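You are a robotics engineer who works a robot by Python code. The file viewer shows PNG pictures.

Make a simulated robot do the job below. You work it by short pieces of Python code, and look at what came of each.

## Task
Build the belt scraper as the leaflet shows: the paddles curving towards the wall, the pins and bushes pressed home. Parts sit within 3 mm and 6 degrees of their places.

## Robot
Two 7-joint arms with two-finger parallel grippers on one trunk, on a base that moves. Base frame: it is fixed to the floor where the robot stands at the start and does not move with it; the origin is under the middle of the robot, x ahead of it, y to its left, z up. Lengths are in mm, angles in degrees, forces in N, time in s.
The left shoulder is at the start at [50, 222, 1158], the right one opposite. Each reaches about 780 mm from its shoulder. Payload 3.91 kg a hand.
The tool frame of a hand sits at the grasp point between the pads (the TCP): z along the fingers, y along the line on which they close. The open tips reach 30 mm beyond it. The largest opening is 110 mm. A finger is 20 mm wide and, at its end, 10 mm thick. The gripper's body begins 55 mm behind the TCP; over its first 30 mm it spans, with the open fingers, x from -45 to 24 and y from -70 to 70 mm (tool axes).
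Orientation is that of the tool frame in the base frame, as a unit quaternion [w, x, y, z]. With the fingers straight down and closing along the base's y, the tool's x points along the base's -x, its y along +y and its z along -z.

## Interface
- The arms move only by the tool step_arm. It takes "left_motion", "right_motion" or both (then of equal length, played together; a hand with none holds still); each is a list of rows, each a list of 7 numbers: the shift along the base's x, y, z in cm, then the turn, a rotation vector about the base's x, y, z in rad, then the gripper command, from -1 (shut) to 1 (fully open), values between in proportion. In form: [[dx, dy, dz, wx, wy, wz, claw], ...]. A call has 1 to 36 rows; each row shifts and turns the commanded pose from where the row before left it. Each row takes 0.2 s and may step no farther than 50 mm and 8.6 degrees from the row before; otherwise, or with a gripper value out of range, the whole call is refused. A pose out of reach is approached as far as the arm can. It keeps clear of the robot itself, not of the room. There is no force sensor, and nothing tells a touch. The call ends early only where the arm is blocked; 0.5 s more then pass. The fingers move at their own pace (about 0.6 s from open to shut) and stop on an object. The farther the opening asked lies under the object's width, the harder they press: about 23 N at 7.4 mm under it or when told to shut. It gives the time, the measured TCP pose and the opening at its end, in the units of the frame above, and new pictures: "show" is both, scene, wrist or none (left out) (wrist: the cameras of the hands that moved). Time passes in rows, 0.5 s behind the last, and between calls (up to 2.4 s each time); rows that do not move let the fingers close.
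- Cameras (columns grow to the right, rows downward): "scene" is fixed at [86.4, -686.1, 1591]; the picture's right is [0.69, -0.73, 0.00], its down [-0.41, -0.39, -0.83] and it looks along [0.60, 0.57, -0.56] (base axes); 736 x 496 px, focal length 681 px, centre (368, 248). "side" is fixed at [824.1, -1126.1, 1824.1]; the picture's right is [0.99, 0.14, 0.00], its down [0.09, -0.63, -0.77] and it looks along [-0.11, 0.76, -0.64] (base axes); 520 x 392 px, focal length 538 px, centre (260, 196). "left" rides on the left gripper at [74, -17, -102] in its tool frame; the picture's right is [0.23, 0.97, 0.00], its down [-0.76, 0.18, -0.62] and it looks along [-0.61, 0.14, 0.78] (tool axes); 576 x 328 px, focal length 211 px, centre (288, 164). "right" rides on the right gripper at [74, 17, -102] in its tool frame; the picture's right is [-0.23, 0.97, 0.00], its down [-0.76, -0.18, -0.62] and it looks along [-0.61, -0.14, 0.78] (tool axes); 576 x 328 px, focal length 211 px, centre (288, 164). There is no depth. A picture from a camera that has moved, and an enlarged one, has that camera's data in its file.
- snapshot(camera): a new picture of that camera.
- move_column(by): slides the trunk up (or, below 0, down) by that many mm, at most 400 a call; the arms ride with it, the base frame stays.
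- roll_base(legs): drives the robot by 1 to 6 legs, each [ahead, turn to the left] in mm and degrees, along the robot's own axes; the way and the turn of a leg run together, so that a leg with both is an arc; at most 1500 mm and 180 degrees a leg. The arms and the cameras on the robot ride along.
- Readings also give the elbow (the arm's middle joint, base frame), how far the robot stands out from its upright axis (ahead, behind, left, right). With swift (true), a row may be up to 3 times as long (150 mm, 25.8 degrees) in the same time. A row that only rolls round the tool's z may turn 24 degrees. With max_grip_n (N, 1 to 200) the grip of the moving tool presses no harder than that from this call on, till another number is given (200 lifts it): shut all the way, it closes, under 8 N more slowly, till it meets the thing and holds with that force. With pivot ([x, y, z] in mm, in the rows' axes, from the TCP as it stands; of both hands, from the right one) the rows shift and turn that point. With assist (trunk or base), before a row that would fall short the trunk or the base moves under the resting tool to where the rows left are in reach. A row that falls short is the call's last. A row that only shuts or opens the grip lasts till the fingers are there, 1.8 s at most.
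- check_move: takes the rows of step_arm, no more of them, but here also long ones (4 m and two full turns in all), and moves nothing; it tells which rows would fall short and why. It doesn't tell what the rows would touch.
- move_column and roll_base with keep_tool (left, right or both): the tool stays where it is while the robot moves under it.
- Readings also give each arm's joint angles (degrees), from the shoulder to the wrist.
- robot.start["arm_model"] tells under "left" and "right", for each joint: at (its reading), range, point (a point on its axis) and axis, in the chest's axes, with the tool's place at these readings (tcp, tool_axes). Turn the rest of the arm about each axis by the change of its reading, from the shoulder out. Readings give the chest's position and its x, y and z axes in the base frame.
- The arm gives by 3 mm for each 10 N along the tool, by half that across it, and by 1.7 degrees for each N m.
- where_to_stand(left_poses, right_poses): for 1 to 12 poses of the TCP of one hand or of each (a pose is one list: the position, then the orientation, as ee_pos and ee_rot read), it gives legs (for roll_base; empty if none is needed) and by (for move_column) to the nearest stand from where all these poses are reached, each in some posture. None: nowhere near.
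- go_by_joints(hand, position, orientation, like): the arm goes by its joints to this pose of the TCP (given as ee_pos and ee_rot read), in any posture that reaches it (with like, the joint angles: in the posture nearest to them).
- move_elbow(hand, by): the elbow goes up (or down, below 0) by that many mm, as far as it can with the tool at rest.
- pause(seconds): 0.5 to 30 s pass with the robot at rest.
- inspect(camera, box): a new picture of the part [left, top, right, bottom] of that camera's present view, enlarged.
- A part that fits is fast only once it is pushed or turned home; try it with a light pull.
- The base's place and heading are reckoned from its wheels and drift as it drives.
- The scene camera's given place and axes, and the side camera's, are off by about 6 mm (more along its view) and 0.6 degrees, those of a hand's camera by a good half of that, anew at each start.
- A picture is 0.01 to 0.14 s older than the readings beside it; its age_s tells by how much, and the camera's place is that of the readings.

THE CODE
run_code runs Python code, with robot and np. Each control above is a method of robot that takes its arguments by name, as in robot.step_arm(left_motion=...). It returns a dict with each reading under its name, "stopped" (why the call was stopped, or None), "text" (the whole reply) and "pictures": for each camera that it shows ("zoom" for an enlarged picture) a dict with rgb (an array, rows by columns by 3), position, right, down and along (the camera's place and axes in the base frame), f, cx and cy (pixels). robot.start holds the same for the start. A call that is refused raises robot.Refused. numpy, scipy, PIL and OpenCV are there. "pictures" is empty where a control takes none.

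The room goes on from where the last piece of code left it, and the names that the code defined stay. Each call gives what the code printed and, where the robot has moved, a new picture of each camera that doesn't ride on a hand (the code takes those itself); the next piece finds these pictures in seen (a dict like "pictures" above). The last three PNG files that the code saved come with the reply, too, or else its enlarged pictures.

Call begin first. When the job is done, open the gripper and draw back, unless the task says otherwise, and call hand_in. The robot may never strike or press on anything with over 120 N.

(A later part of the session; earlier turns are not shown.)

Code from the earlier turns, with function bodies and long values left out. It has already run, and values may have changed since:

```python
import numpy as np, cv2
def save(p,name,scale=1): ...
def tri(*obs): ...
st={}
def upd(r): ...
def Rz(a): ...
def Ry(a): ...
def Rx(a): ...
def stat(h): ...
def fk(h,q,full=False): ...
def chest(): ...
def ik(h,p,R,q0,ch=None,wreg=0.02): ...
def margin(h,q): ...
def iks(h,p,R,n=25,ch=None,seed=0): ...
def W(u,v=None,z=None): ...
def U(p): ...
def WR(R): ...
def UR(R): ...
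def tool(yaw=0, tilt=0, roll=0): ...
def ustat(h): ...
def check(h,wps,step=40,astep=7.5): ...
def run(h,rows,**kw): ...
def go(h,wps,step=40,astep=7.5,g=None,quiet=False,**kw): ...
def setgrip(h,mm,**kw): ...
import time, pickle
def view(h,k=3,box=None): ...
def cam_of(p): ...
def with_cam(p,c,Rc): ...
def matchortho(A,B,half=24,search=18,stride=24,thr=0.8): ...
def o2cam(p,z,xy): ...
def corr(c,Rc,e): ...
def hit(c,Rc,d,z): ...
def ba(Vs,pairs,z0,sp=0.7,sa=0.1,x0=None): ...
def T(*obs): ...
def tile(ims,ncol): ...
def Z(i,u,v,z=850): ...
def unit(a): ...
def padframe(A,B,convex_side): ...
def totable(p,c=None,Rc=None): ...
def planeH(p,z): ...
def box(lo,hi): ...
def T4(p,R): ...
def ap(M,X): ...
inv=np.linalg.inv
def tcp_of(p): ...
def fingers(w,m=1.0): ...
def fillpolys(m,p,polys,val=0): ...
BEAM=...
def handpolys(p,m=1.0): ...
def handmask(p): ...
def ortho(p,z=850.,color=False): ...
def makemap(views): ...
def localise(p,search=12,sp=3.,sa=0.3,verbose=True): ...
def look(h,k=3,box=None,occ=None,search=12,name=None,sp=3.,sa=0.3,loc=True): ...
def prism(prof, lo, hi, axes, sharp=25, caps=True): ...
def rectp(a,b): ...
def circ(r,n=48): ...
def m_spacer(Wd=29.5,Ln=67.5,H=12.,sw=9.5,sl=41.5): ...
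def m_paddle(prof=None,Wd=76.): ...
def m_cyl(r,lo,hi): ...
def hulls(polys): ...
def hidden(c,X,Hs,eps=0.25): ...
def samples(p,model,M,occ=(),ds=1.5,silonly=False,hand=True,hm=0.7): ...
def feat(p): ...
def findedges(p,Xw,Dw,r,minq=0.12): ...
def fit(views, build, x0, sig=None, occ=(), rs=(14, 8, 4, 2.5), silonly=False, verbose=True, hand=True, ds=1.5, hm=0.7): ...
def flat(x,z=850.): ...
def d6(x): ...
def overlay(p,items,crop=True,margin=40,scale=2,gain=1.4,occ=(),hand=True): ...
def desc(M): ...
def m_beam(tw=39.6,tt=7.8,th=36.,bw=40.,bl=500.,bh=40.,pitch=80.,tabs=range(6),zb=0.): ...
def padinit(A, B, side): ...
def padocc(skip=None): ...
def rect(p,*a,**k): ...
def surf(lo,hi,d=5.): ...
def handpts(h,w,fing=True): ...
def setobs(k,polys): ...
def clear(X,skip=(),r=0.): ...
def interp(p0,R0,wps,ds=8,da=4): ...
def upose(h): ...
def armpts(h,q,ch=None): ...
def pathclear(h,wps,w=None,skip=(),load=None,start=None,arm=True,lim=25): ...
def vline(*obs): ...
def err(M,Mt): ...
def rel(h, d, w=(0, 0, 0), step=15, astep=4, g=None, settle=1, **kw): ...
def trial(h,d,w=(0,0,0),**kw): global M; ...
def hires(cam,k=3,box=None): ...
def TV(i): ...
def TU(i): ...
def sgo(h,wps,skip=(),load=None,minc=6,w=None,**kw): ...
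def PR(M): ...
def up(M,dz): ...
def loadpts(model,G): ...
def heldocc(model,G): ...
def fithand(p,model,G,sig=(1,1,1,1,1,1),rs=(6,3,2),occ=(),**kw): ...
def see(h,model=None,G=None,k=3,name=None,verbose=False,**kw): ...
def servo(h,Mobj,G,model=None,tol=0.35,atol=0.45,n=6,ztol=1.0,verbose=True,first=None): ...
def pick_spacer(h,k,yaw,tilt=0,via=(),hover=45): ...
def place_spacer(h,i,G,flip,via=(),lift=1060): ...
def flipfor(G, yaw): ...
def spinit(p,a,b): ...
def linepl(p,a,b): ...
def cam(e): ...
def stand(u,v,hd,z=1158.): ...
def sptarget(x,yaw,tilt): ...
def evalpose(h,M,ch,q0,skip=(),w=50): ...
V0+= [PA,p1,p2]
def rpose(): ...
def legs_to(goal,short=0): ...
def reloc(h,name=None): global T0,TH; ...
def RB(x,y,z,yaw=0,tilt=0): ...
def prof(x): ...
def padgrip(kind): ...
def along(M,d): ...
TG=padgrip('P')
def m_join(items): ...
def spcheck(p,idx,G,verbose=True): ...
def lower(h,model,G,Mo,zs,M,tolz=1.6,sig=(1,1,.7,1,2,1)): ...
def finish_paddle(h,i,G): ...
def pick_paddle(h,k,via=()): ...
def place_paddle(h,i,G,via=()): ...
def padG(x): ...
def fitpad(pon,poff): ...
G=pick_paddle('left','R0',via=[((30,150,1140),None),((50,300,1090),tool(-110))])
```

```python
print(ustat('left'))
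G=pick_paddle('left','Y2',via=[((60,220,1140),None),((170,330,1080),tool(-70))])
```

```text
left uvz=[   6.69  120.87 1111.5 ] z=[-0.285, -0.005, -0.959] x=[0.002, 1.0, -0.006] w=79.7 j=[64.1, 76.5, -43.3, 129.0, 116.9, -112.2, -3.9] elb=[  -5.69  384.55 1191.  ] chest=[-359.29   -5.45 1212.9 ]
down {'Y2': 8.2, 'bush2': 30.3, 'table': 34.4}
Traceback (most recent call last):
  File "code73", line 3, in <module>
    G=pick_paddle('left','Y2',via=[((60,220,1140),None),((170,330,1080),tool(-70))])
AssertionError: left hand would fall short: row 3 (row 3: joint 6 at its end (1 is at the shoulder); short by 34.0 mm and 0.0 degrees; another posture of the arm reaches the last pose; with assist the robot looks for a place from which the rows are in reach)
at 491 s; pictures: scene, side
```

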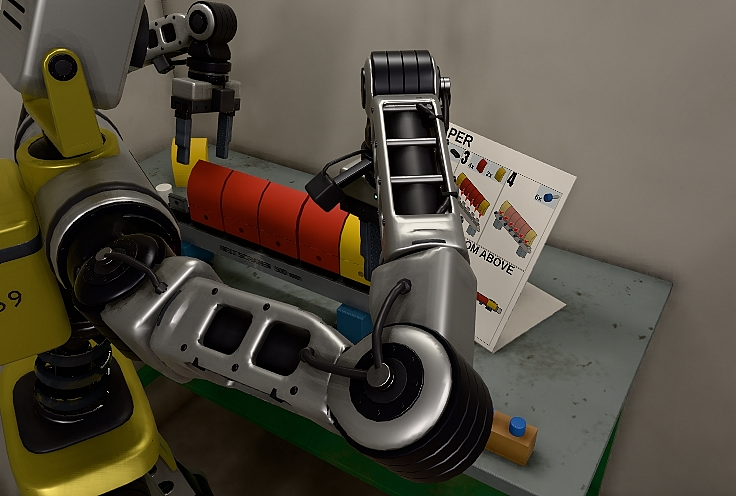

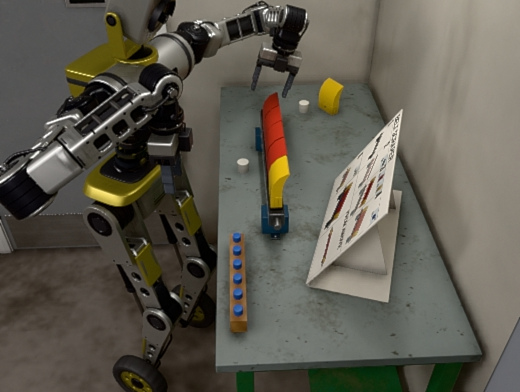

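```python
G=pick_paddle('left','Y2',via=[((8,190,1114),tool(-90)),((160,320,1060),tool(-70))])
```

```text
down {'Y2': 8.2, 'bush2': 30.3, 'table': 34.4}
clear {'pad4': 14.2, 'Y2': 16.5}
left uvz=[ 237.13  414.55 1000.2 ] z=[-0.238, -0.145, -0.96] x=[-0.526, 0.851, 0.002] w=79.7 j=[62.4, 74.3, -51.6, 39.2, 82.7, -106.8, -67.0] elb=[   2.18  375.44 1179.1 ] chest=[-359.41   -5.52 1212.4 ] err 2.4 0.1
loc n=374 res 0.07 shift [ 0.31  0.19 -1.58  0.03 -0.06 -0.08] sd [0.16 0.08 0.05]
fit [229.99 409.36  31.17] n=312 res 0.39 px inl 0.95 sd [0.04 0.04 0.07]
 before last [-3.02 -0.23 -5.18] [ 0.05 -0.08 -0.3 ]
left width 37.6
left width 30.6
left width 28.8
fit [ 1.02  0.13 -0.73 -0.06] n=200 res 0.48 px inl 0.90 sd [0.07 0.07 0.06 0.06]
fit [ 1.03  0.03 -0.76 -0.12] n=189 res 0.52 px inl 0.93 sd [0.06 0.08 0.06 0.06]
 grip p=[1.03, 0.03, -0.4] rv=[-0.12, -0.76, 0.03]
at 502 s; pictures: scene, side, a.png
```

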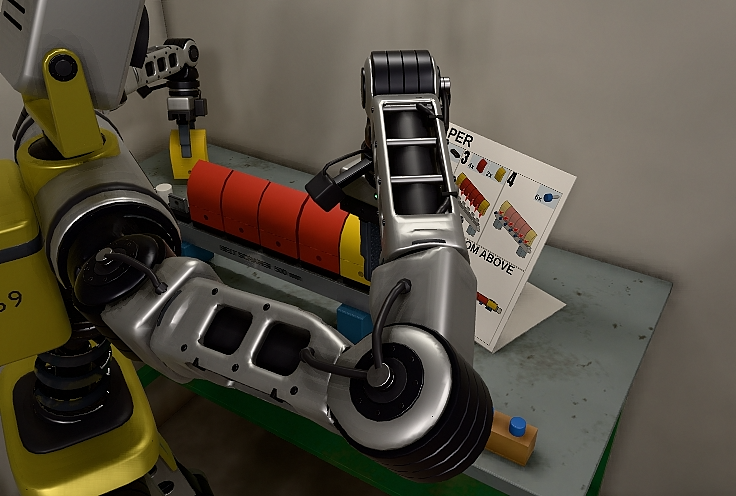

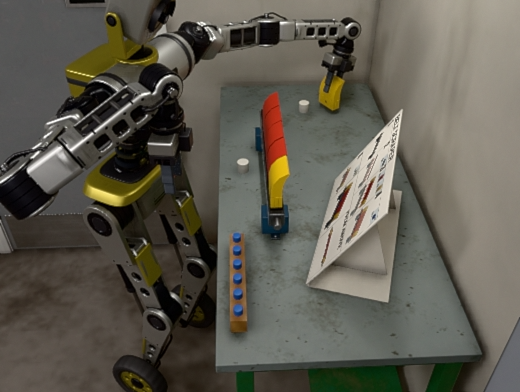

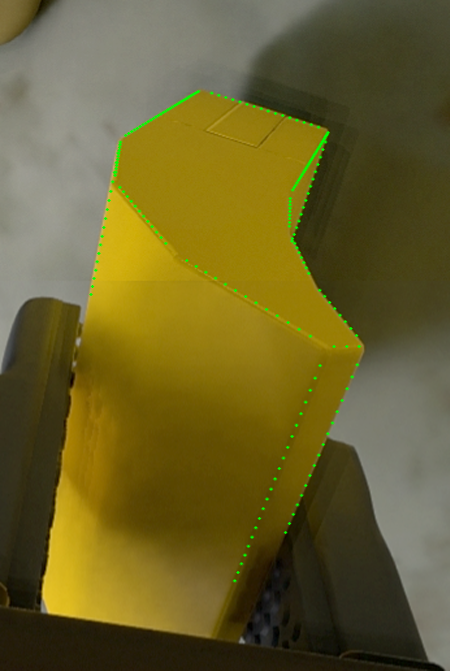

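```python
h='left'; Mo=T4([TU(5),TV(5),993.5],np.eye(3)); Mg=Mo@inv(G); M=T4(*upose(h))
via=[((110,330,1085),TG[:3,:3])]
wps=[PR(up(M,133))]+via+[PR(up(T4([0,40,0],np.eye(3))@Mg,22)),PR(Mg),PR(up(Mg,-31)),PR(up(Mg,42))]
print(check(h,wps)['text'],st['trunk travel left (down, up)'])
for m,q,e in iks(h,W(up(Mg,42)[:3,3]),WR(Mg[:3,:3]),n=20)[:8]: print(round(m),q,U(e))
```

```text
every row is in reach [-455.0, 28.0]
15 [ 19.89 121.92 -18.99 128.85 -50.45  85.52 140.01] [-121.04  410.36 1362.35]
15 [ 29.27 110.53 -21.19 128.85 -55.91  95.49 147.46] [-107.12  431.49 1307.39]
9 [ 153.4   -14.04  130.79  128.92 -154.15  -62.92 -126.02] [-111.87   50.71 1468.74]
7 [  63.68   97.78  -47.15  128.89  119.03 -108.45  -24.43] [ -87.1   438.55 1236.69]
2 [143.41 -21.   121.62 128.88  35.86  69.19  42.57] [ -96.45    4.91 1434.88]
2 [103.69  95.55 -84.31 128.85 -62.31 113.   158.19] [ -79.56  436.   1212.83]
2 [  7.3  145.   -22.56 128.84 -34.66  68.26 120.94] [-138.84  330.3  1452.95]
2 [103.69  95.55 -84.31 128.85 -62.31 113.   158.19] [ -79.56  436.   1212.83]
at 502 s; pictures: scene, side
```

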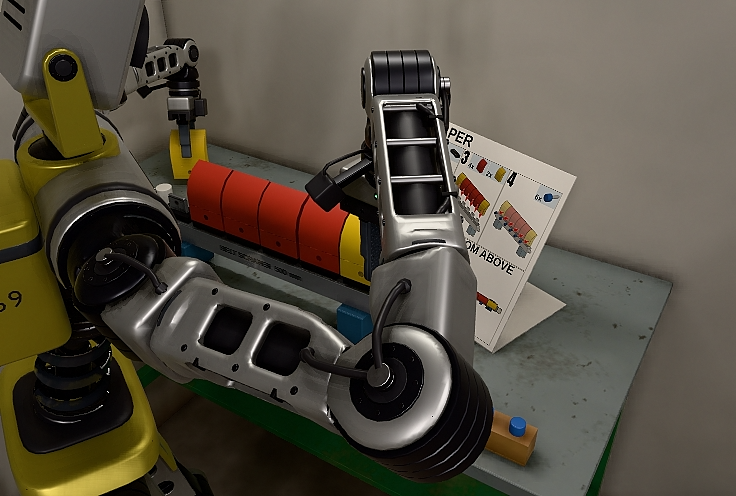

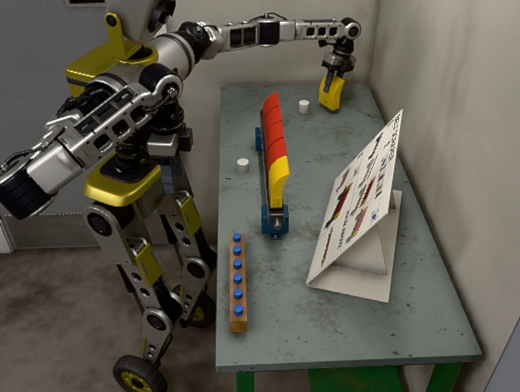

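```python
place_paddle('left',5,G,via=via)
print(ustat('left'))
```

```text
clear {'beam': 13.5, 'pad4': 17.0}
left uvz=[   8.01  212.06 1080.6 ] z=[-0.286, 0.003, -0.958] x=[0.001, 1.0, 0.003] w=28.8 j=[79.3, 100.5, -67.9, 130.2, 113.7, -106.0, -28.5] elb=[-104.11  443.39 1222.3 ] chest=[-358.88   -5.94 1208.3 ] err 0.9 0.4
loc n=578 res 0.06 shift [ 0.44 -0.26 -0.23  0.05 -0.12  0.01] sd [0.16 0.21 0.09]
fit [ 0.28  0.25  0.7   0.23 -0.01  0.52] n=200 res 0.36 px inl 0.92 sd [0.11 0.08 0.22 0.07 0.06 0.15]
  servo [ 0.34 -1.07 -1.25] [-0.02 -0.26  0.19] n 531
  servo [-0.25 -0.26 -0.71] [-0.04 -0.27  0.19] n 527
fit [0.13 0.08] n=89 res 0.46 px inl 1.00 sd [0.08 0.07]
to 987 p=[0.18, 200.75, 986.1] rv=[0.01, 0.25, -0.18] | fit p=[0.52, 201.07, 986.78] rv=[0.27, 0.23, 0.41]
to 981 p=[0.22, 200.77, 981.62] rv=[0.03, 0.25, -0.19] | fit p=[0.59, 201.06, 982.26] rv=[0.28, 0.24, 0.49]
to 966 p=[0.36, 200.81, 965.68] rv=[0.0, 0.24, -0.18] | fit p=[0.68, 201.13, 966.28] rv=[0.27, 0.24, 0.44]
to 962 p=[0.52, 200.79, 962.34] rv=[-0.03, 0.23, -0.18] | fit p=[0.8, 201.15, 962.99] rv=[0.23, 0.23, 0.37]
pressed p=[0.53, 200.75, 962.2] rv=[-0.06, 0.21, -0.18]
left width 39.5
left width 79.9
fit [ 0.33  1.03  1.05  0.16 -0.21 -0.04] n=301 res 0.32 px inl 0.85 sd [0.11 0.09 0.21 0.07 0.07 0.09]
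paddle 5 p=[0.57, 201.25, 963.25] rv=[0.16, -0.21, -0.04]
left uvz=[   8.47  201.57 1111.5 ] z=[-0.295, 0.001, -0.956] x=[0.002, 1.0, 0.001] w=79.9 j=[80.1, 96.5, -61.6, 128.5, 118.9, -111.4, -23.5] elb=[ -86.2  438.6 1220.7] chest=[-358.98   -5.92 1208.3 ]
at 520 s; pictures: scene, side, b.png
```

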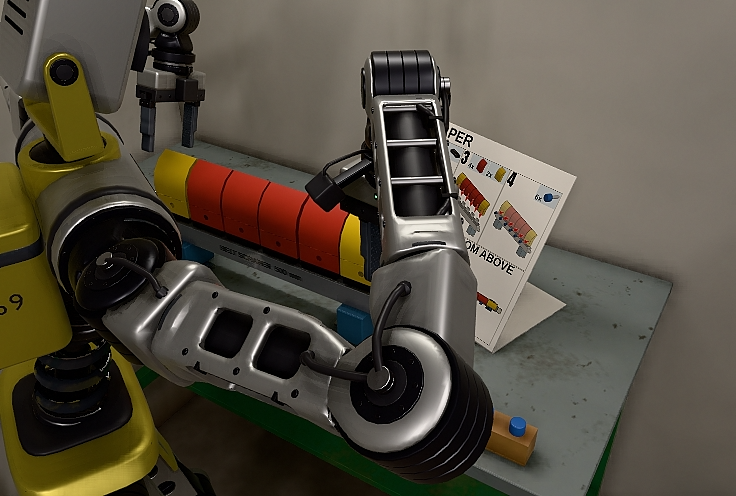

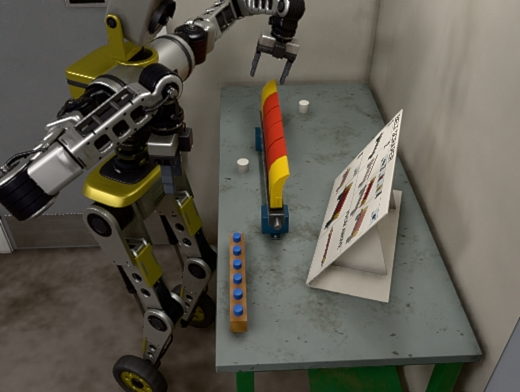

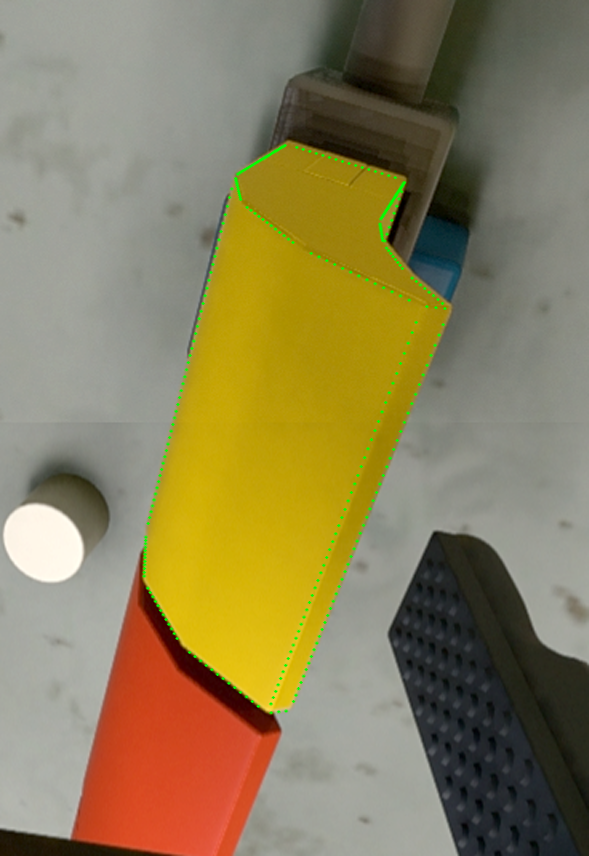

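```python
pv=[V0[i] for i in (1,12,16,17,18,21,22,23)]
print(tri((V0[21],984,309),(V0[22],531,455),(V0[23],1126,284)),tri((V0[21],1546,192),(V0[22],932,294)))
print('block',tri((V0[21],923,254),(V0[22],519,398)),tri((V0[21],927,272),(V0[22],484,431),(V0[23],1124,323)),tri((V0[21],940,347),(V0[22],525,484),(V0[23],1172,270)),tri((V0[21],1594,122),(V0[22],962,224)))
ims=[rect(V0[i],(-100,-267,0),(0,-1,0),(0,0,1),(-30,70),(870,930),ppm=7,gain=1.3) for i in (21,22)]
ims+=[rect(V0[i],(0,0,930),(0,-1,0),(1,0,0),(235,295),(-25,25),ppm=8,gain=1.3) for i in (21,12)]
save(tile(ims,2),'a.png')
```

```text
(array([-100.3 , -272.67,  900.03]), [0.2, 0.7, 0.7]) (array([-101.06, -498.11,  903.7 ]), [0.5, 0.5])
block (array([ -82.15, -250.61,  848.57]), [0.5, 0.5]) (array([ -82.03, -250.09,  888.36]), [0.5, 0.2, 0.4]) (array([-117.55, -250.52,  890.19]), [0.3, 0.6, 0.8]) (array([ -81.62, -520.03,  889.89]), [0.8, 0.8])
at 520 s; pictures: a.png
```

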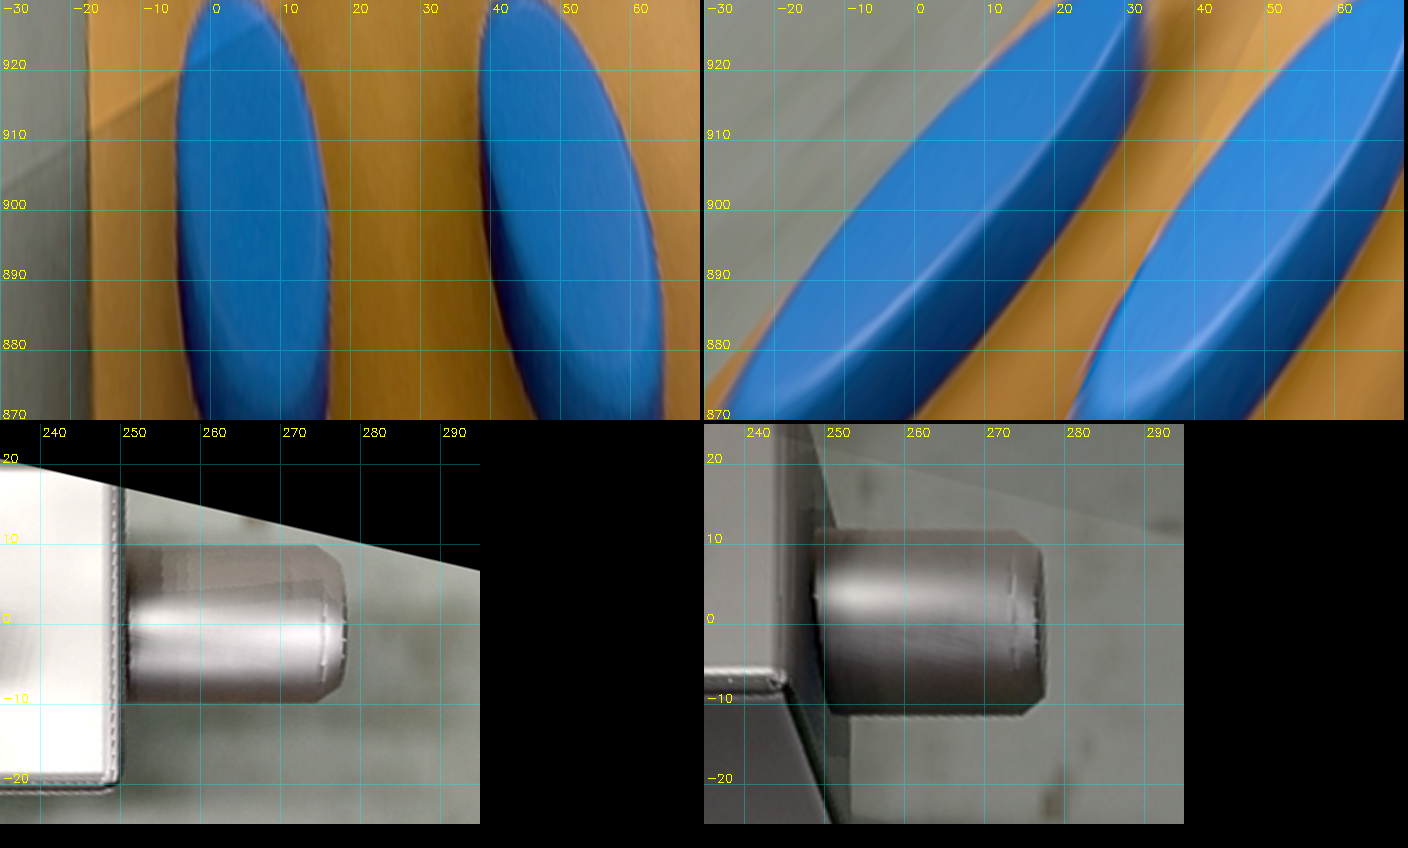

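```python
def m_rev(prof,n=32):
    # body of revolution about z; prof: (r,z) from one end to the other; silhouettes and rims
    E=[]; t=np.arange(n+1)*2*np.pi/n; prof=[(0,prof[0][1])]+list(prof)+[(0,prof[-1][1])]; sg=np.sign(prof[-1][1]-prof[0][1])
    def P(k,j): return np.array([prof[k][0]*np.cos(t[j]),prof[k][0]*np.sin(t[j]),prof[k][1]])
    def N(k,j):
        dr,dz=prof[k+1][0]-prof[k][0],prof[k+1][1]-prof[k][1]; a=(j+.5)*2*np.pi/n
        return unit([dz*np.cos(a),dz*np.sin(a),-dr])*sg
    Ns=[[N(k,j) for j in range(n)] for k in range(len(prof)-1)]
    for k in range(1,len(prof)-1):
        for j in range(n):
            E.append((P(k,j),P(k,j+1),Ns[k-1][j],Ns[k][j],Ns[k-1][j]@Ns[k][j]<0.3))
            if k<len(prof)-2 and prof[k][1]!=prof[k+1][1]: E.append((P(k,j),P(k+1,j),Ns[k][j],Ns[k][j-1],False))
    S=[np.array([P(kk,j) for kk in(k,k+1) for j in range(n)]) for k in range(1,len(prof)-2) if prof[k][1]!=prof[k+1][1]]
    return dict(E=E,S=S)
def m_head(r,H,c=1.0): return m_rev([(r-c,0),(r,c),(r,H-c),(r-c,H)],24)
PIN={}; t=time.time()
for j in range(6):
    x=fit(pv,lambda x,p:(m_head(x[2],x[3]),T4([x[0],x[1],890],np.eye(3))),[-100,-272.5-45*j,10,14.5],occ=BEAM,rs=(5,2.5),silonly=True); PIN[j]=x
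print(time.time()-t)
BU={}
for k,x0,vs in ((1,(-78,68),(3,14,16,21,22)),(2,(143.8,410),(0,3,4,8,9,10,11))):
    BU[k]=fit([V0[i] for i in vs],lambda x,p:(m_cyl(x[2],0,x[3]),T4([x[0],x[1],850],np.eye(3))),list(x0)+[15,30],occ=BEAM,rs=(7,4,2.5))
x=PIN[0]; ims=[overlay(p,[(m_head(x[2],x[3]),T4([x[0],x[1],890],np.eye(3)))],scale=4,margin=20) for p in (V0[21],V0[22],V0[18])]
x=BU[2]; ims+=[overlay(V0[i],[(m_cyl(x[2],0,x[3]),T4([x[0],x[1],850],np.eye(3)))],scale=3,margin=20) for i in (3,4,8)]
save(tile(ims,3),'a.png')
```

```text
fit [-100.01 -272.93   10.48   15.25] n=224 res 0.25 px inl 1.00 sd [0.05 0.06 0.04 0.22]
fit [-100.   -317.87   10.47   15.36] n=226 res 0.24 px inl 1.00 sd [0.05 0.06 0.04 0.22]
fit [-100.01 -362.88   10.49   15.36] n=220 res 0.30 px inl 1.00 sd [0.05 0.07 0.05 0.24]
fit [-100.04 -407.87   10.46   15.47] n=212 res 0.30 px inl 1.00 sd [0.04 0.07 0.04 0.22]
fit [-100.04 -452.88   10.45   15.52] n=228 res 0.27 px inl 0.96 sd [0.04 0.07 0.04 0.19]
fit [-100.04 -497.72   10.43   15.73] n=209 res 0.28 px inl 0.96 sd [0.04 0.08 0.04 0.18]
9.612701177597046
fit [-77.2   68.57  16.93  31.46] n=461 res 0.16 px inl 0.98 sd [0.04 0.06 0.03 0.07]
fit [144.09 409.33  16.95  31.5 ] n=749 res 0.13 px inl 0.99 sd [0.05 0.04 0.03 0.1 ]
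at 520 s; pictures: a.png
```

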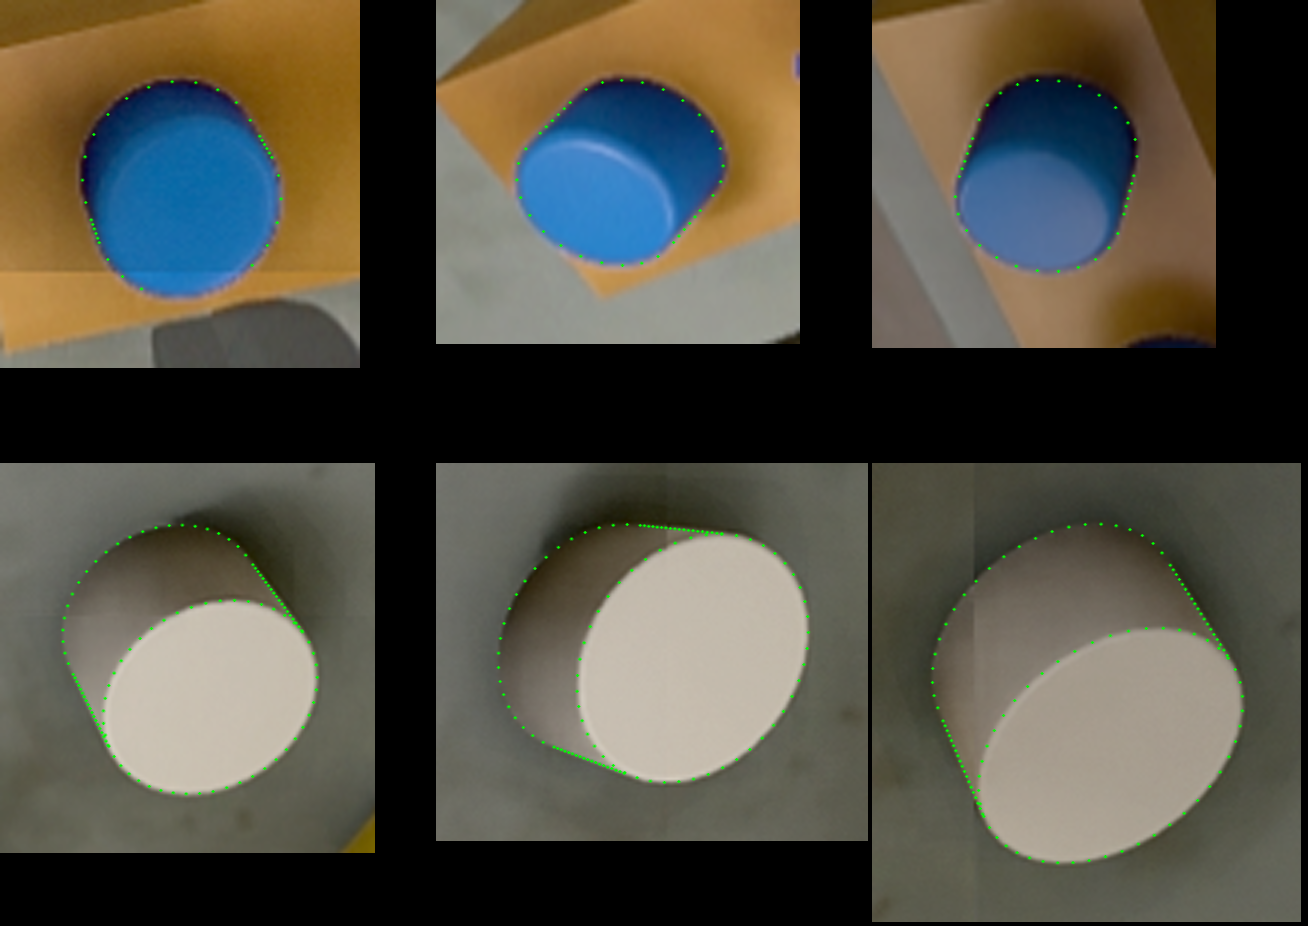

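```python
setobs('block',[box((-118,-520,850),(-82,-250,890))])
for j in range(6): setobs('pin%d'%j,[ap(T4([PIN[j][0],PIN[j][1],890],np.eye(3)),m_cyl(10.5,0,15.5)['S'][0])])
for k in (1,2): setobs('bush%d'%k,[ap(T4([BU[k][0],BU[k][1],850],np.eye(3)),m_cyl(17,0,31.5)['S'][0])])
RI=tool(180,-90); print(RI)
print(ustat('right'))
for S in [(-600,-60,0,1158),(-600,-60,0,1100),(-560,-80,0,1158),(-640,-80,0,1130),(-600,-120,10,1130)]:
    ch=stand(*S); print(S)
    for j in (0,5): print('   pin',j,evalpose('right',T4([-100,PIN[j][1],923],tool(180)),ch,[80,60,-80,90,90,-80,-130],skip=('table','block','pin%d'%j),w=34))
    for i in (0,2,5):
        for uu in (-95,-44): print('   hole',i,uu,evalpose('right',T4([uu,TV(i),978],RI),ch,[50,50,-70,100,90,-40,-130],skip=('pad%d'%i,),w=21))
```

```text
[[ 0. -0.  1.]
 [-0. -1. -0.]
 [ 1.  0. -0.]]
right uvz=[-222.17 -376.54 1185.2 ] z=[0.0, 0.002, -1.0] x=[-0.99, 0.14, -0.0] w=50.0 j=[112.5, 68.9, -76.9, 126.4, 118.5, -111.5, 44.1] elb=[-447.18 -518.46 1262.9 ] chest=[-358.98   -5.92 1208.3 ]
(-600, -60, 0, 1158)
   pin 0 e=0.0 q=[  82.   41.  -87.   87.   84.  -88. -134.] hand pin1 7 arm pad0 57
   pin 5 e=0.0 q=[  81.   60.  -84.   71.   86.  -86. -170.] hand pin4 6 arm pin1 166
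   hole 0 -95 e=0.0 q=[ 39.  42. -71. 119. -39. -70. -92.] hand pad1 39 arm table 95
   hole 0 -44 e=0.0 q=[ 37.  36. -61. 109. -38. -60. -96.] hand beam 6 arm block 74
   hole 2 -95 e=0.0 q=[ 46.  12. -80. 102. -41. -83. -97.] hand pad1 39 arm table 95
   hole 2 -44 e=0.1 q=[ 53.  11. -82.  92. -36. -78. -91.] hand beam 6 arm table 84
   hole 5 -95 e=61.0 q=[ 56. -21. -90.  65. -34. -80. -88.] hand pad4 39 arm pad2 87
   hole 5 -44 e=68.7 q=[ 61. -21. -90.  58. -29. -73. -84.] hand beam 6 arm pad0 68
(-600, -60, 0, 1100)
   pin 0 e=0.0 q=[  88.   42.  -84.   88.   88.  -94. -134.] hand pin1 7 arm pad0 57
   pin 5 e=0.0 q=[  87.   60.  -82.   71.   87.  -94. -169.] hand pin4 6 arm pin4 147
   hole 0 -95 e=0.0 q=[  43.   42.  -66.  126.  -30.  -73. -101.] hand pad1 39 arm table 95
   hole 0 -44 e=0.0 q=[  47.   39.  -64.  115.  -27.  -66. -100.] hand beam 6 arm block 74
   hole 2 -95 e=0.0 q=[ 57.  12. -82. 107. -31. -90. -99.] hand pad1 39 arm table 90
   hole 2 -44 e=0.1 q=[ 62.  12. -83.  97. -26. -83. -95.] hand beam 6 arm table 73
   hole 5 -95 e=58.5 q=[ 65. -21. -90.  69. -24. -84. -90.] hand pad4 39 arm table 94
   hole 5 -44 e=63.8 q=[ 69. -21. -90.  61. -21. -77. -87.] hand beam 6 arm pad2 81
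(-560, -80, 0, 1158)
   pin 0 e=0.0 q=[  81.   44.  -87.   98.   83.  -88. -126.] hand pin1 7 arm pad0 57
   pin 5 e=0.0 q=[  79.   67.  -84.   86.   86.  -86. -162.] hand pin4 6 arm pin1 165
   hole 0 -95 e=0.0 q=[ 38.  40. -76. 125. -43. -78. -94.] hand pad1 39 arm table 95
   hole 0 -44 e=0.0 q=[ 42.  38. -73. 116. -38. -72. -92.] hand beam 6 arm block 74
   hole 2 -95 e=0.0 q=[ 45.   9. -84. 105. -44. -90. -99.] hand pad1 39 arm table 89
   hole 2 -44 e=0.1 q=[ 53.   8. -85.  96. -37. -85. -92.] hand beam 6 arm table 66
   hole 5 -95 e=75.2 q=[ 52. -21. -90.  70. -38. -83. -91.] hand pad4 39 arm table 88
   hole 5 -44 e=79.1 q=[ 57. -21. -90.  63. -32. -77. -87.] hand beam 6 arm pad2 68
(-640, -80, 0, 1130)
   pin 0 e=0.0 q=[  86.   33.  -86.   74.   86.  -91. -139.] hand pin1 7 arm pad0 57
   pin 5 e=3.8 q=[  89.   52.  -91.   61.   90.  -88. -170.] hand pin4 6 arm pin1 166
   hole 0 -95 e=0.0 q=[ 43.  35. -66. 113. -33. -67. -99.] hand pad1 39 arm table 95
   hole 0 -44 e=0.0 q=[ 50.  33. -69. 102. -30. -62. -94.] hand beam 6 arm block 74
   hole 2 -95 e=0.1 q=[ 59.   8. -85.  94. -30. -84. -92.] hand pad1 39 arm table 95
   hole 2 -44 e=0.1 q=[ 65.   6. -87.  82. -26. -76. -86.] hand beam 6 arm table 86
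   hole 5 -95 e=80.9 q=[ 64. -21. -90.  62. -26. -75. -87.] hand pad4 39 arm pad2 90
   hole 5 -44 e=91.2 q=[ 67. -21. -90.  54. -23. -68. -84.] hand beam 6 arm pad0 81
(-600, -120, 10, 1130)
   pin 0 e=0.0 q=[  84.   50.  -85.   97.   86.  -91. -122.] hand pin1 7 arm pad0 57
   pin 5 e=0.0 q=[  81.   76.  -82.   89.   88.  -89. -157.] hand pin4 6 arm pin4 163
   hole 0 -95 e=0.0 q=[ 44.  43. -75. 126. -36. -87. -94.] hand pad1 39 arm table 95
   hole 0 -44 e=0.0 q=[ 47.  42. -72. 116. -32. -79. -93.] hand beam 6 arm block 74
   hole 2 -95 e=0.0 q=[ 57.  12. -85. 102. -33. -98. -94.] hand pad1 39 arm table 56
   hole 2 -44 e=0.0 q=[ 56.  12. -80.  94. -33. -88. -94.] hand beam 6 arm table 56
   hole 5 -95 e=65.7 q=[ 64. -21. -90.  60. -25. -85. -86.] hand pad4 39 arm pad2 71
   hole 5 -44 e=69.7 q=[ 68. -21. -90.  52. -22. -78. -84.] hand beam 6 arm pad0 57
at 520 s; pictures: none, as the robot has not moved
```

```python
def mg(h,M,ch,q0):
    q,e=ik(h,W(M[:3,3]),WR(M[:3,:3]),q0,ch); return q,e
for S in [(-600,30,10,1158),(-600,60,0,1158),(-620,0,20,1158),(-620,-30,25,1158),(-640,20,20,1130),(-600,40,15,1130)]:
    ch=stand(*S); print(S)
    for j in (0,5): print('   pin',j,evalpose('right',T4([-100,PIN[j][1],923],tool(90)),ch,[80,60,-80,90,90,-80,-40],skip=('table','block','pin%d'%j),w=34))
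    for i,uu in ((0,-100),(0,-44),(3,-100),(5,-100),(5,-44)): print('   hole',i,uu,evalpose('right',T4([uu,TV(i),978],RI),ch,[50,50,-70,100,-30,-70,-95],skip=('pad%d'%i,),w=21))
```

```text
(-600, 30, 10, 1158)
   pin 0 e=0.0 q=[ 79.  69. -84.  95.  86. -86. -54.] hand pad0 19 arm pad0 57
   pin 5 e=0.0 q=[ 77.  78. -82.  62.  90. -84. -96.] hand pin4 28 arm beam 156
   hole 0 -100 e=0.0 q=[ 37.  74. -76. 129. -42. -70. -70.] hand block 43 arm pad1 100
   hole 0 -44 e=0.0 q=[ 40.  69. -71. 119. -38. -63. -72.] hand beam 6 arm block 74
   hole 3 -100 e=0.0 q=[ 43.  24. -77. 112. -43. -90. -97.] hand pad2 43 arm table 92
   hole 5 -100 e=0.0 q=[ 49.  -7. -80.  79. -43. -91. -95.] hand pad4 43 arm table 91
   hole 5 -44 e=0.0 q=[ 53.  -7. -78.  69. -40. -82. -91.] hand beam 6 arm table 79
(-600, 60, 0, 1158)
   pin 0 e=0.0 q=[ 81.  54. -85.  83.  85. -87. -62.] hand pad0 19 arm pad0 57
   pin 5 e=0.0 q=[  81.   56.  -83.   41.   87.  -86. -106.] hand pin4 28 arm beam 140
   hole 0 -100 e=0.0 q=[ 40.  65. -73. 122. -41. -58. -74.] hand block 43 arm table 100
   hole 0 -44 e=0.0 q=[ 44.  59. -70. 111. -37. -51. -76.] hand beam 6 arm block 74
   hole 3 -100 e=0.0 q=[ 45.  19. -79. 108. -41. -82. -97.] hand pad2 43 arm table 100
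   hole 5 -100 e=0.0 q=[ 48. -11. -83.  78. -43. -84. -95.] hand pad4 43 arm table 100
   hole 5 -44 e=0.0 q=[ 53. -13. -80.  66. -40. -76. -90.] hand beam 6 arm table 86
(-620, 0, 20, 1158)
   pin 0 e=0.0 q=[ 77.  80. -84. 100.  87. -84. -50.] hand pad0 19 arm pad0 57
   pin 5 e=0.0 q=[ 75.  92. -85.  70.  94. -81. -92.] hand pin4 28 arm beam 163
   hole 0 -100 e=0.0 q=[ 36.  81. -78. 132. -41. -79. -66.] hand block 43 arm pad1 87
   hole 0 -44 e=0.0 q=[ 39.  77. -74. 122. -37. -71. -67.] hand beam 6 arm block 74
   hole 3 -100 e=0.0 q=[ 43.  29. -74. 112. -42. -95. -96.] hand pad2 43 arm table 68
   hole 5 -100 e=0.0 q=[ 51.  -1. -77.  79. -41. -94. -94.] hand pad4 43 arm table 77
   hole 5 -44 e=0.0 q=[ 55.  -1. -75.  69. -38. -85. -90.] hand beam 6 arm table 78
(-620, -30, 25, 1158)
   pin 0 e=0.0 q=[ 76.  85. -84. 105.  87. -83. -45.] hand pad0 19 arm pad0 57
   pin 5 e=0.0 q=[ 76. 100. -88.  78.  95. -79. -87.] hand pin4 28 arm pin1 166
   hole 0 -100 e=0.0 q=[ 34.  81. -79. 135. -41. -87. -66.] hand block 43 arm pad1 83
   hole 0 -44 e=0.0 q=[ 38.  79. -75. 125. -36. -77. -66.] hand beam 6 arm block 74
   hole 3 -100 e=0.0 q=[ 42.  29. -73. 112. -42. -99. -96.] hand pad2 43 arm table 51
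   hole 5 -100 e=0.0 q=[ 52.  -1. -75.  76. -41. -96. -93.] hand pad4 43 arm table 67
   hole 5 -44 e=0.0 q=[ 55.  -0. -74.  67. -38. -87. -89.] hand beam 6 arm pad2 78
(-640, 20, 20, 1130)
   pin 0 e=0.0 q=[ 80.  79. -81.  94.  88. -89. -56.] hand pad0 19 arm pad0 57
   pin 5 e=0.0 q=[ 79.  87. -81.  59.  91. -87. -98.] hand pin4 28 arm beam 153
   hole 0 -100 e=0.0 q=[ 41.  86. -77. 132. -36. -73. -65.] hand block 43 arm pad1 91
   hole 0 -44 e=0.0 q=[ 43.  81. -72. 121. -32. -65. -67.] hand beam 6 arm block 74
   hole 3 -100 e=0.0 q=[ 46.  34. -72. 116. -37. -93. -97.] hand pad2 43 arm table 79
   hole 5 -100 e=0.0 q=[ 53.   3. -75.  84. -38. -93. -97.] hand pad4 43 arm table 80
   hole 5 -44 e=0.0 q=[ 57.   4. -73.  74. -35. -84. -93.] hand beam 6 arm table 69
(-600, 40, 15, 1130)
   pin 0 e=0.0 q=[ 80.  79. -82.  99.  88. -89. -55.] hand pad0 19 arm pad0 57
   pin 5 e=0.0 q=[ 79.  87. -81.  64.  91. -87. -98.] hand pin4 28 arm beam 153
   hole 0 -100 e=0.0 q=[ 39.  86. -78. 136. -40. -73. -65.] hand block 43 arm pad1 92
   hole 0 -44 e=0.0 q=[ 42.  81. -73. 126. -35. -65. -68.] hand beam 6 arm block 74
   hole 3 -100 e=0.0 q=[  44.   31.  -74.  121.  -40.  -95. -100.] hand pad2 43 arm table 68
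   hole 5 -100 e=0.0 q=[ 51.   1. -77.  90. -41. -96. -99.] hand pad4 43 arm table 63
   hole 5 -44 e=0.0 q=[ 54.   1. -75.  81. -37. -88. -96.] hand beam 6 arm table 50
at 520 s; pictures: none, as the robot has not moved
```

```python
sgo('left',[((0,201,1135),tool(-90)),RB(320,150,1180,-20)])
sgo('right',[RB(320,-200,1180,20)])
u,v,hd=rpose(); a=np.degrees(np.arctan2(v-20,u+605))
r=upd(robot.roll_base(legs=[[0,float(a-hd)],[float(-np.hypot(u+605,v-20)),0],[0,float(10-a)]])); print(r['stopped'],rpose())
r=upd(robot.move_column(by=-50)); print(ustat('left')); print(ustat('right'))
sgo('right',[((-130,-120,1080),tool(0,20))])
q=reloc('right','a.png')
```

```text
clear {'pad5': 19.2}
left uvz=[  -9.28  -24.   1180.5 ] z=[-0.001, 0.007, -1.0] x=[-0.668, 0.744, 0.006] w=79.9 j=[110.5, 44.6, -77.7, 121.1, 117.2, -104.6, 61.5] elb=[  63.76  242.16 1291.5 ] chest=[-359.29   -6.47 1207.5 ] err 1.9 0.4
right uvz=[-173.54 -329.42 1180.  ] z=[0.0, 0.0, -1.0] x=[-0.99, 0.14, 0.0] w=50.0 j=[110.8, 55.1, -77.8, 123.4, 117.1, -107.0, 53.8] elb=[-377.82 -512.68 1276.5 ] chest=[-359.37   -6.35 1207.5 ] err 3.0 0.0
None [-601.74   21.79    9.45]
left uvz=[-317.49  218.5  1129.8 ] z=[-0.001, 0.004, -1.0] x=[-0.983, 0.185, 0.002] w=79.9 j=[110.1, 44.7, -77.7, 121.4, 116.9, -104.5, 61.5] elb=[-419.14  475.78 1242.4 ] chest=[-604.78   19.84 1160.4 ]
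right uvz=[-260.55 -123.59 1130.5 ] z=[-0.0, 0.002, -1.0] x=[-0.871, -0.492, -0.001] w=50.0 j=[110.4, 55.5, -77.7, 123.7, 116.8, -106.8, 53.7] elb=[-314.48 -396.71 1228.  ] chest=[-604.78   19.84 1160.4 ]
right uvz=[-128.25 -119.22 1078.8 ] z=[0.341, -0.0, -0.94] x=[-0.94, 0.001, -0.341] w=50.0 j=[101.8, 53.6, -84.5, 115.1, 83.9, -94.0, 70.2] elb=[-295.88 -381.65 1200.  ] chest=[-604.78   19.84 1160.4 ] err 2.3 0.1
coarse 130 122
loc n=682 res 0.07 shift [-0.07 -0.65  0.72  0.07  0.05  0.07] sd [0.11 0.08 0.1 ]
robot was [-601.72   21.88    9.55] is [-597.71   20.76    9.62]
at 530 s; pictures: scene, side, a.png
```

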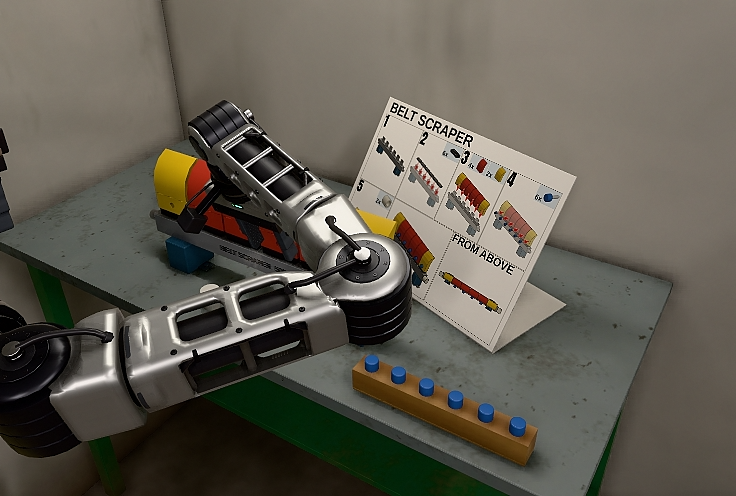

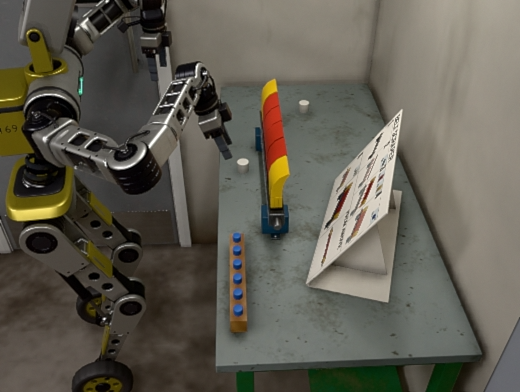

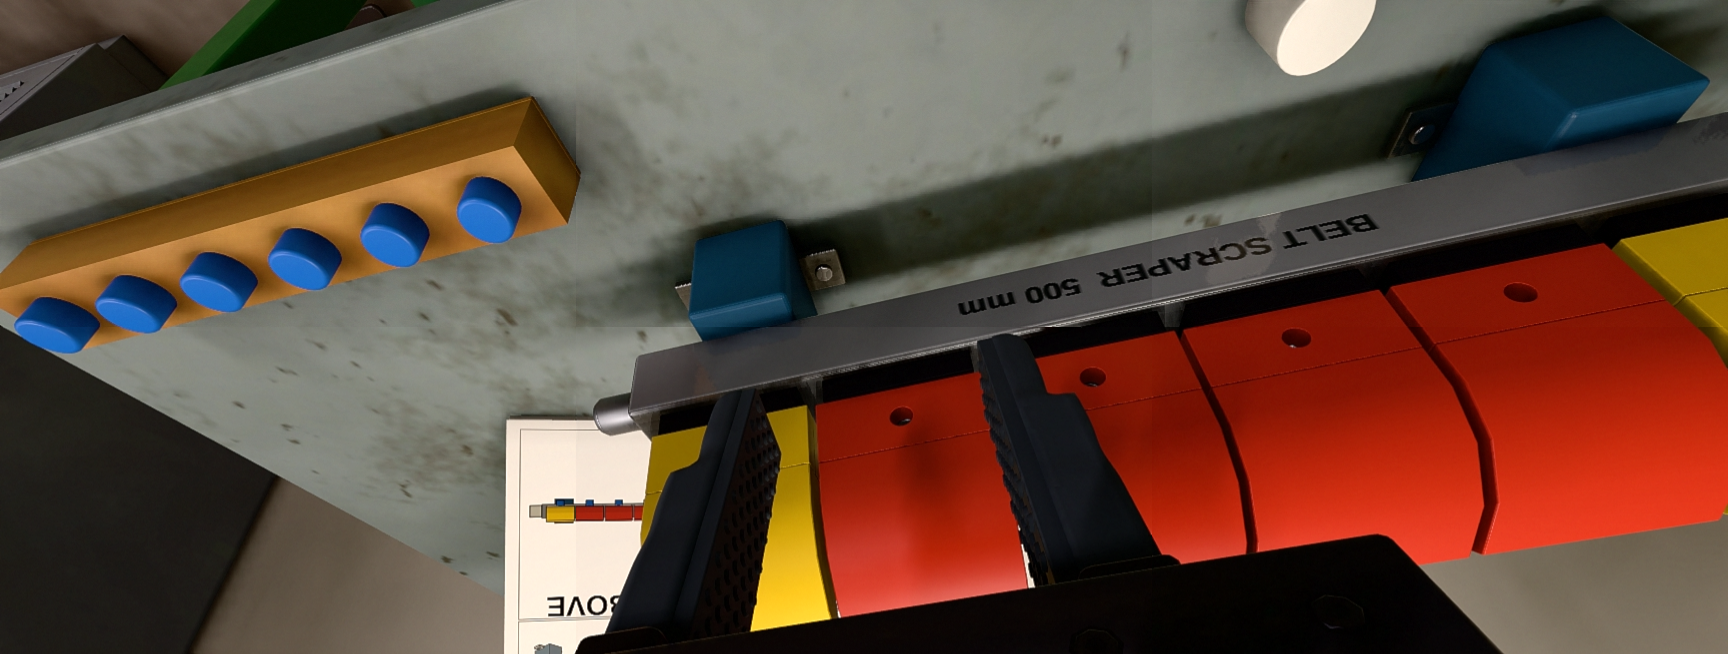

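```python
sgo('left',[((-240,270,1230),tool(0,35))],minc=15)
HVs=[q]
for v in (-200,-80,40,160):
    sgo('right',[((-105,v,1020),tool(0,35))])
    p,M=see('right',verbose=True); HVs.append(p)
save(HVs[2],'a.png'); save(HVs[4],'b.png')
```

```text
left uvz=[-239.65  271.29 1230.6 ] z=[0.573, -0.001, -0.819] x=[-0.819, 0.002, -0.573] w=79.9 j=[116.7, 53.4, -70.3, 119.0, 94.7, -98.9, 57.6] elb=[-458.96  500.05 1253.6 ] chest=[-600.77   18.71 1160.4 ] err 1.5 0.1
right uvz=[-106.36 -201.93 1023.5 ] z=[0.572, -0.0, -0.821] x=[-0.821, -0.0, -0.572] w=50.0 j=[92.0, 73.0, -88.3, 126.2, 61.1, -77.2, 65.8] elb=[-364.75 -450.45 1167.1 ] chest=[-600.77   18.71 1160.4 ] err 4.2 0.1
loc n=355 res 0.10 shift [-0.48  0.94 -0.35  0.13 -0.05  0.05] sd [0.15 0.14 0.18]
right uvz=[-105.47  -79.27 1018.2 ] z=[0.575, 0.001, -0.818] x=[-0.818, 0.002, -0.575] w=50.0 j=[94.4, 48.2, -91.7, 121.5, 58.4, -85.7, 84.4] elb=[-269.44 -361.74 1173.9 ] chest=[-601.73   19.   1156.2 ] err 2.0 0.2
loc n=324 res 0.09 shift [ 0.37  0.67 -0.24  0.09  0.04 -0.05] sd [0.14 0.15 0.17]
right uvz=[-104.23   41.48 1019.4 ] z=[0.575, -0.002, -0.818] x=[-0.818, 0.003, -0.575] w=50.0 j=[91.8, 24.3, -90.4, 106.9, 56.5, -91.1, 92.0] elb=[-219.64 -245.39 1179.6 ] chest=[-600.83   19.44 1167.2 ] err 1.8 0.2
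loc n=321 res 0.09 shift [-0.65  1.36 -0.5  -0.    0.04 -0.04] sd [0.16 0.14 0.15]
right uvz=[-105.43  159.75 1019.6 ] z=[0.573, 0.001, -0.819] x=[-0.819, -0.004, -0.573] w=50.0 j=[93.5, 1.3, -90.1, 83.8, 58.5, -91.5, 91.2] elb=[-224.82 -131.32 1173.7 ] chest=[-600.2    19.52 1154.8 ] err 0.6 0.2
loc n=425 res 0.09 shift [-0.49  1.13  0.73  0.07  0.09  0.04] sd [0.11 0.16 0.11]
at 539 s; pictures: scene, side, a.png, b.png
```

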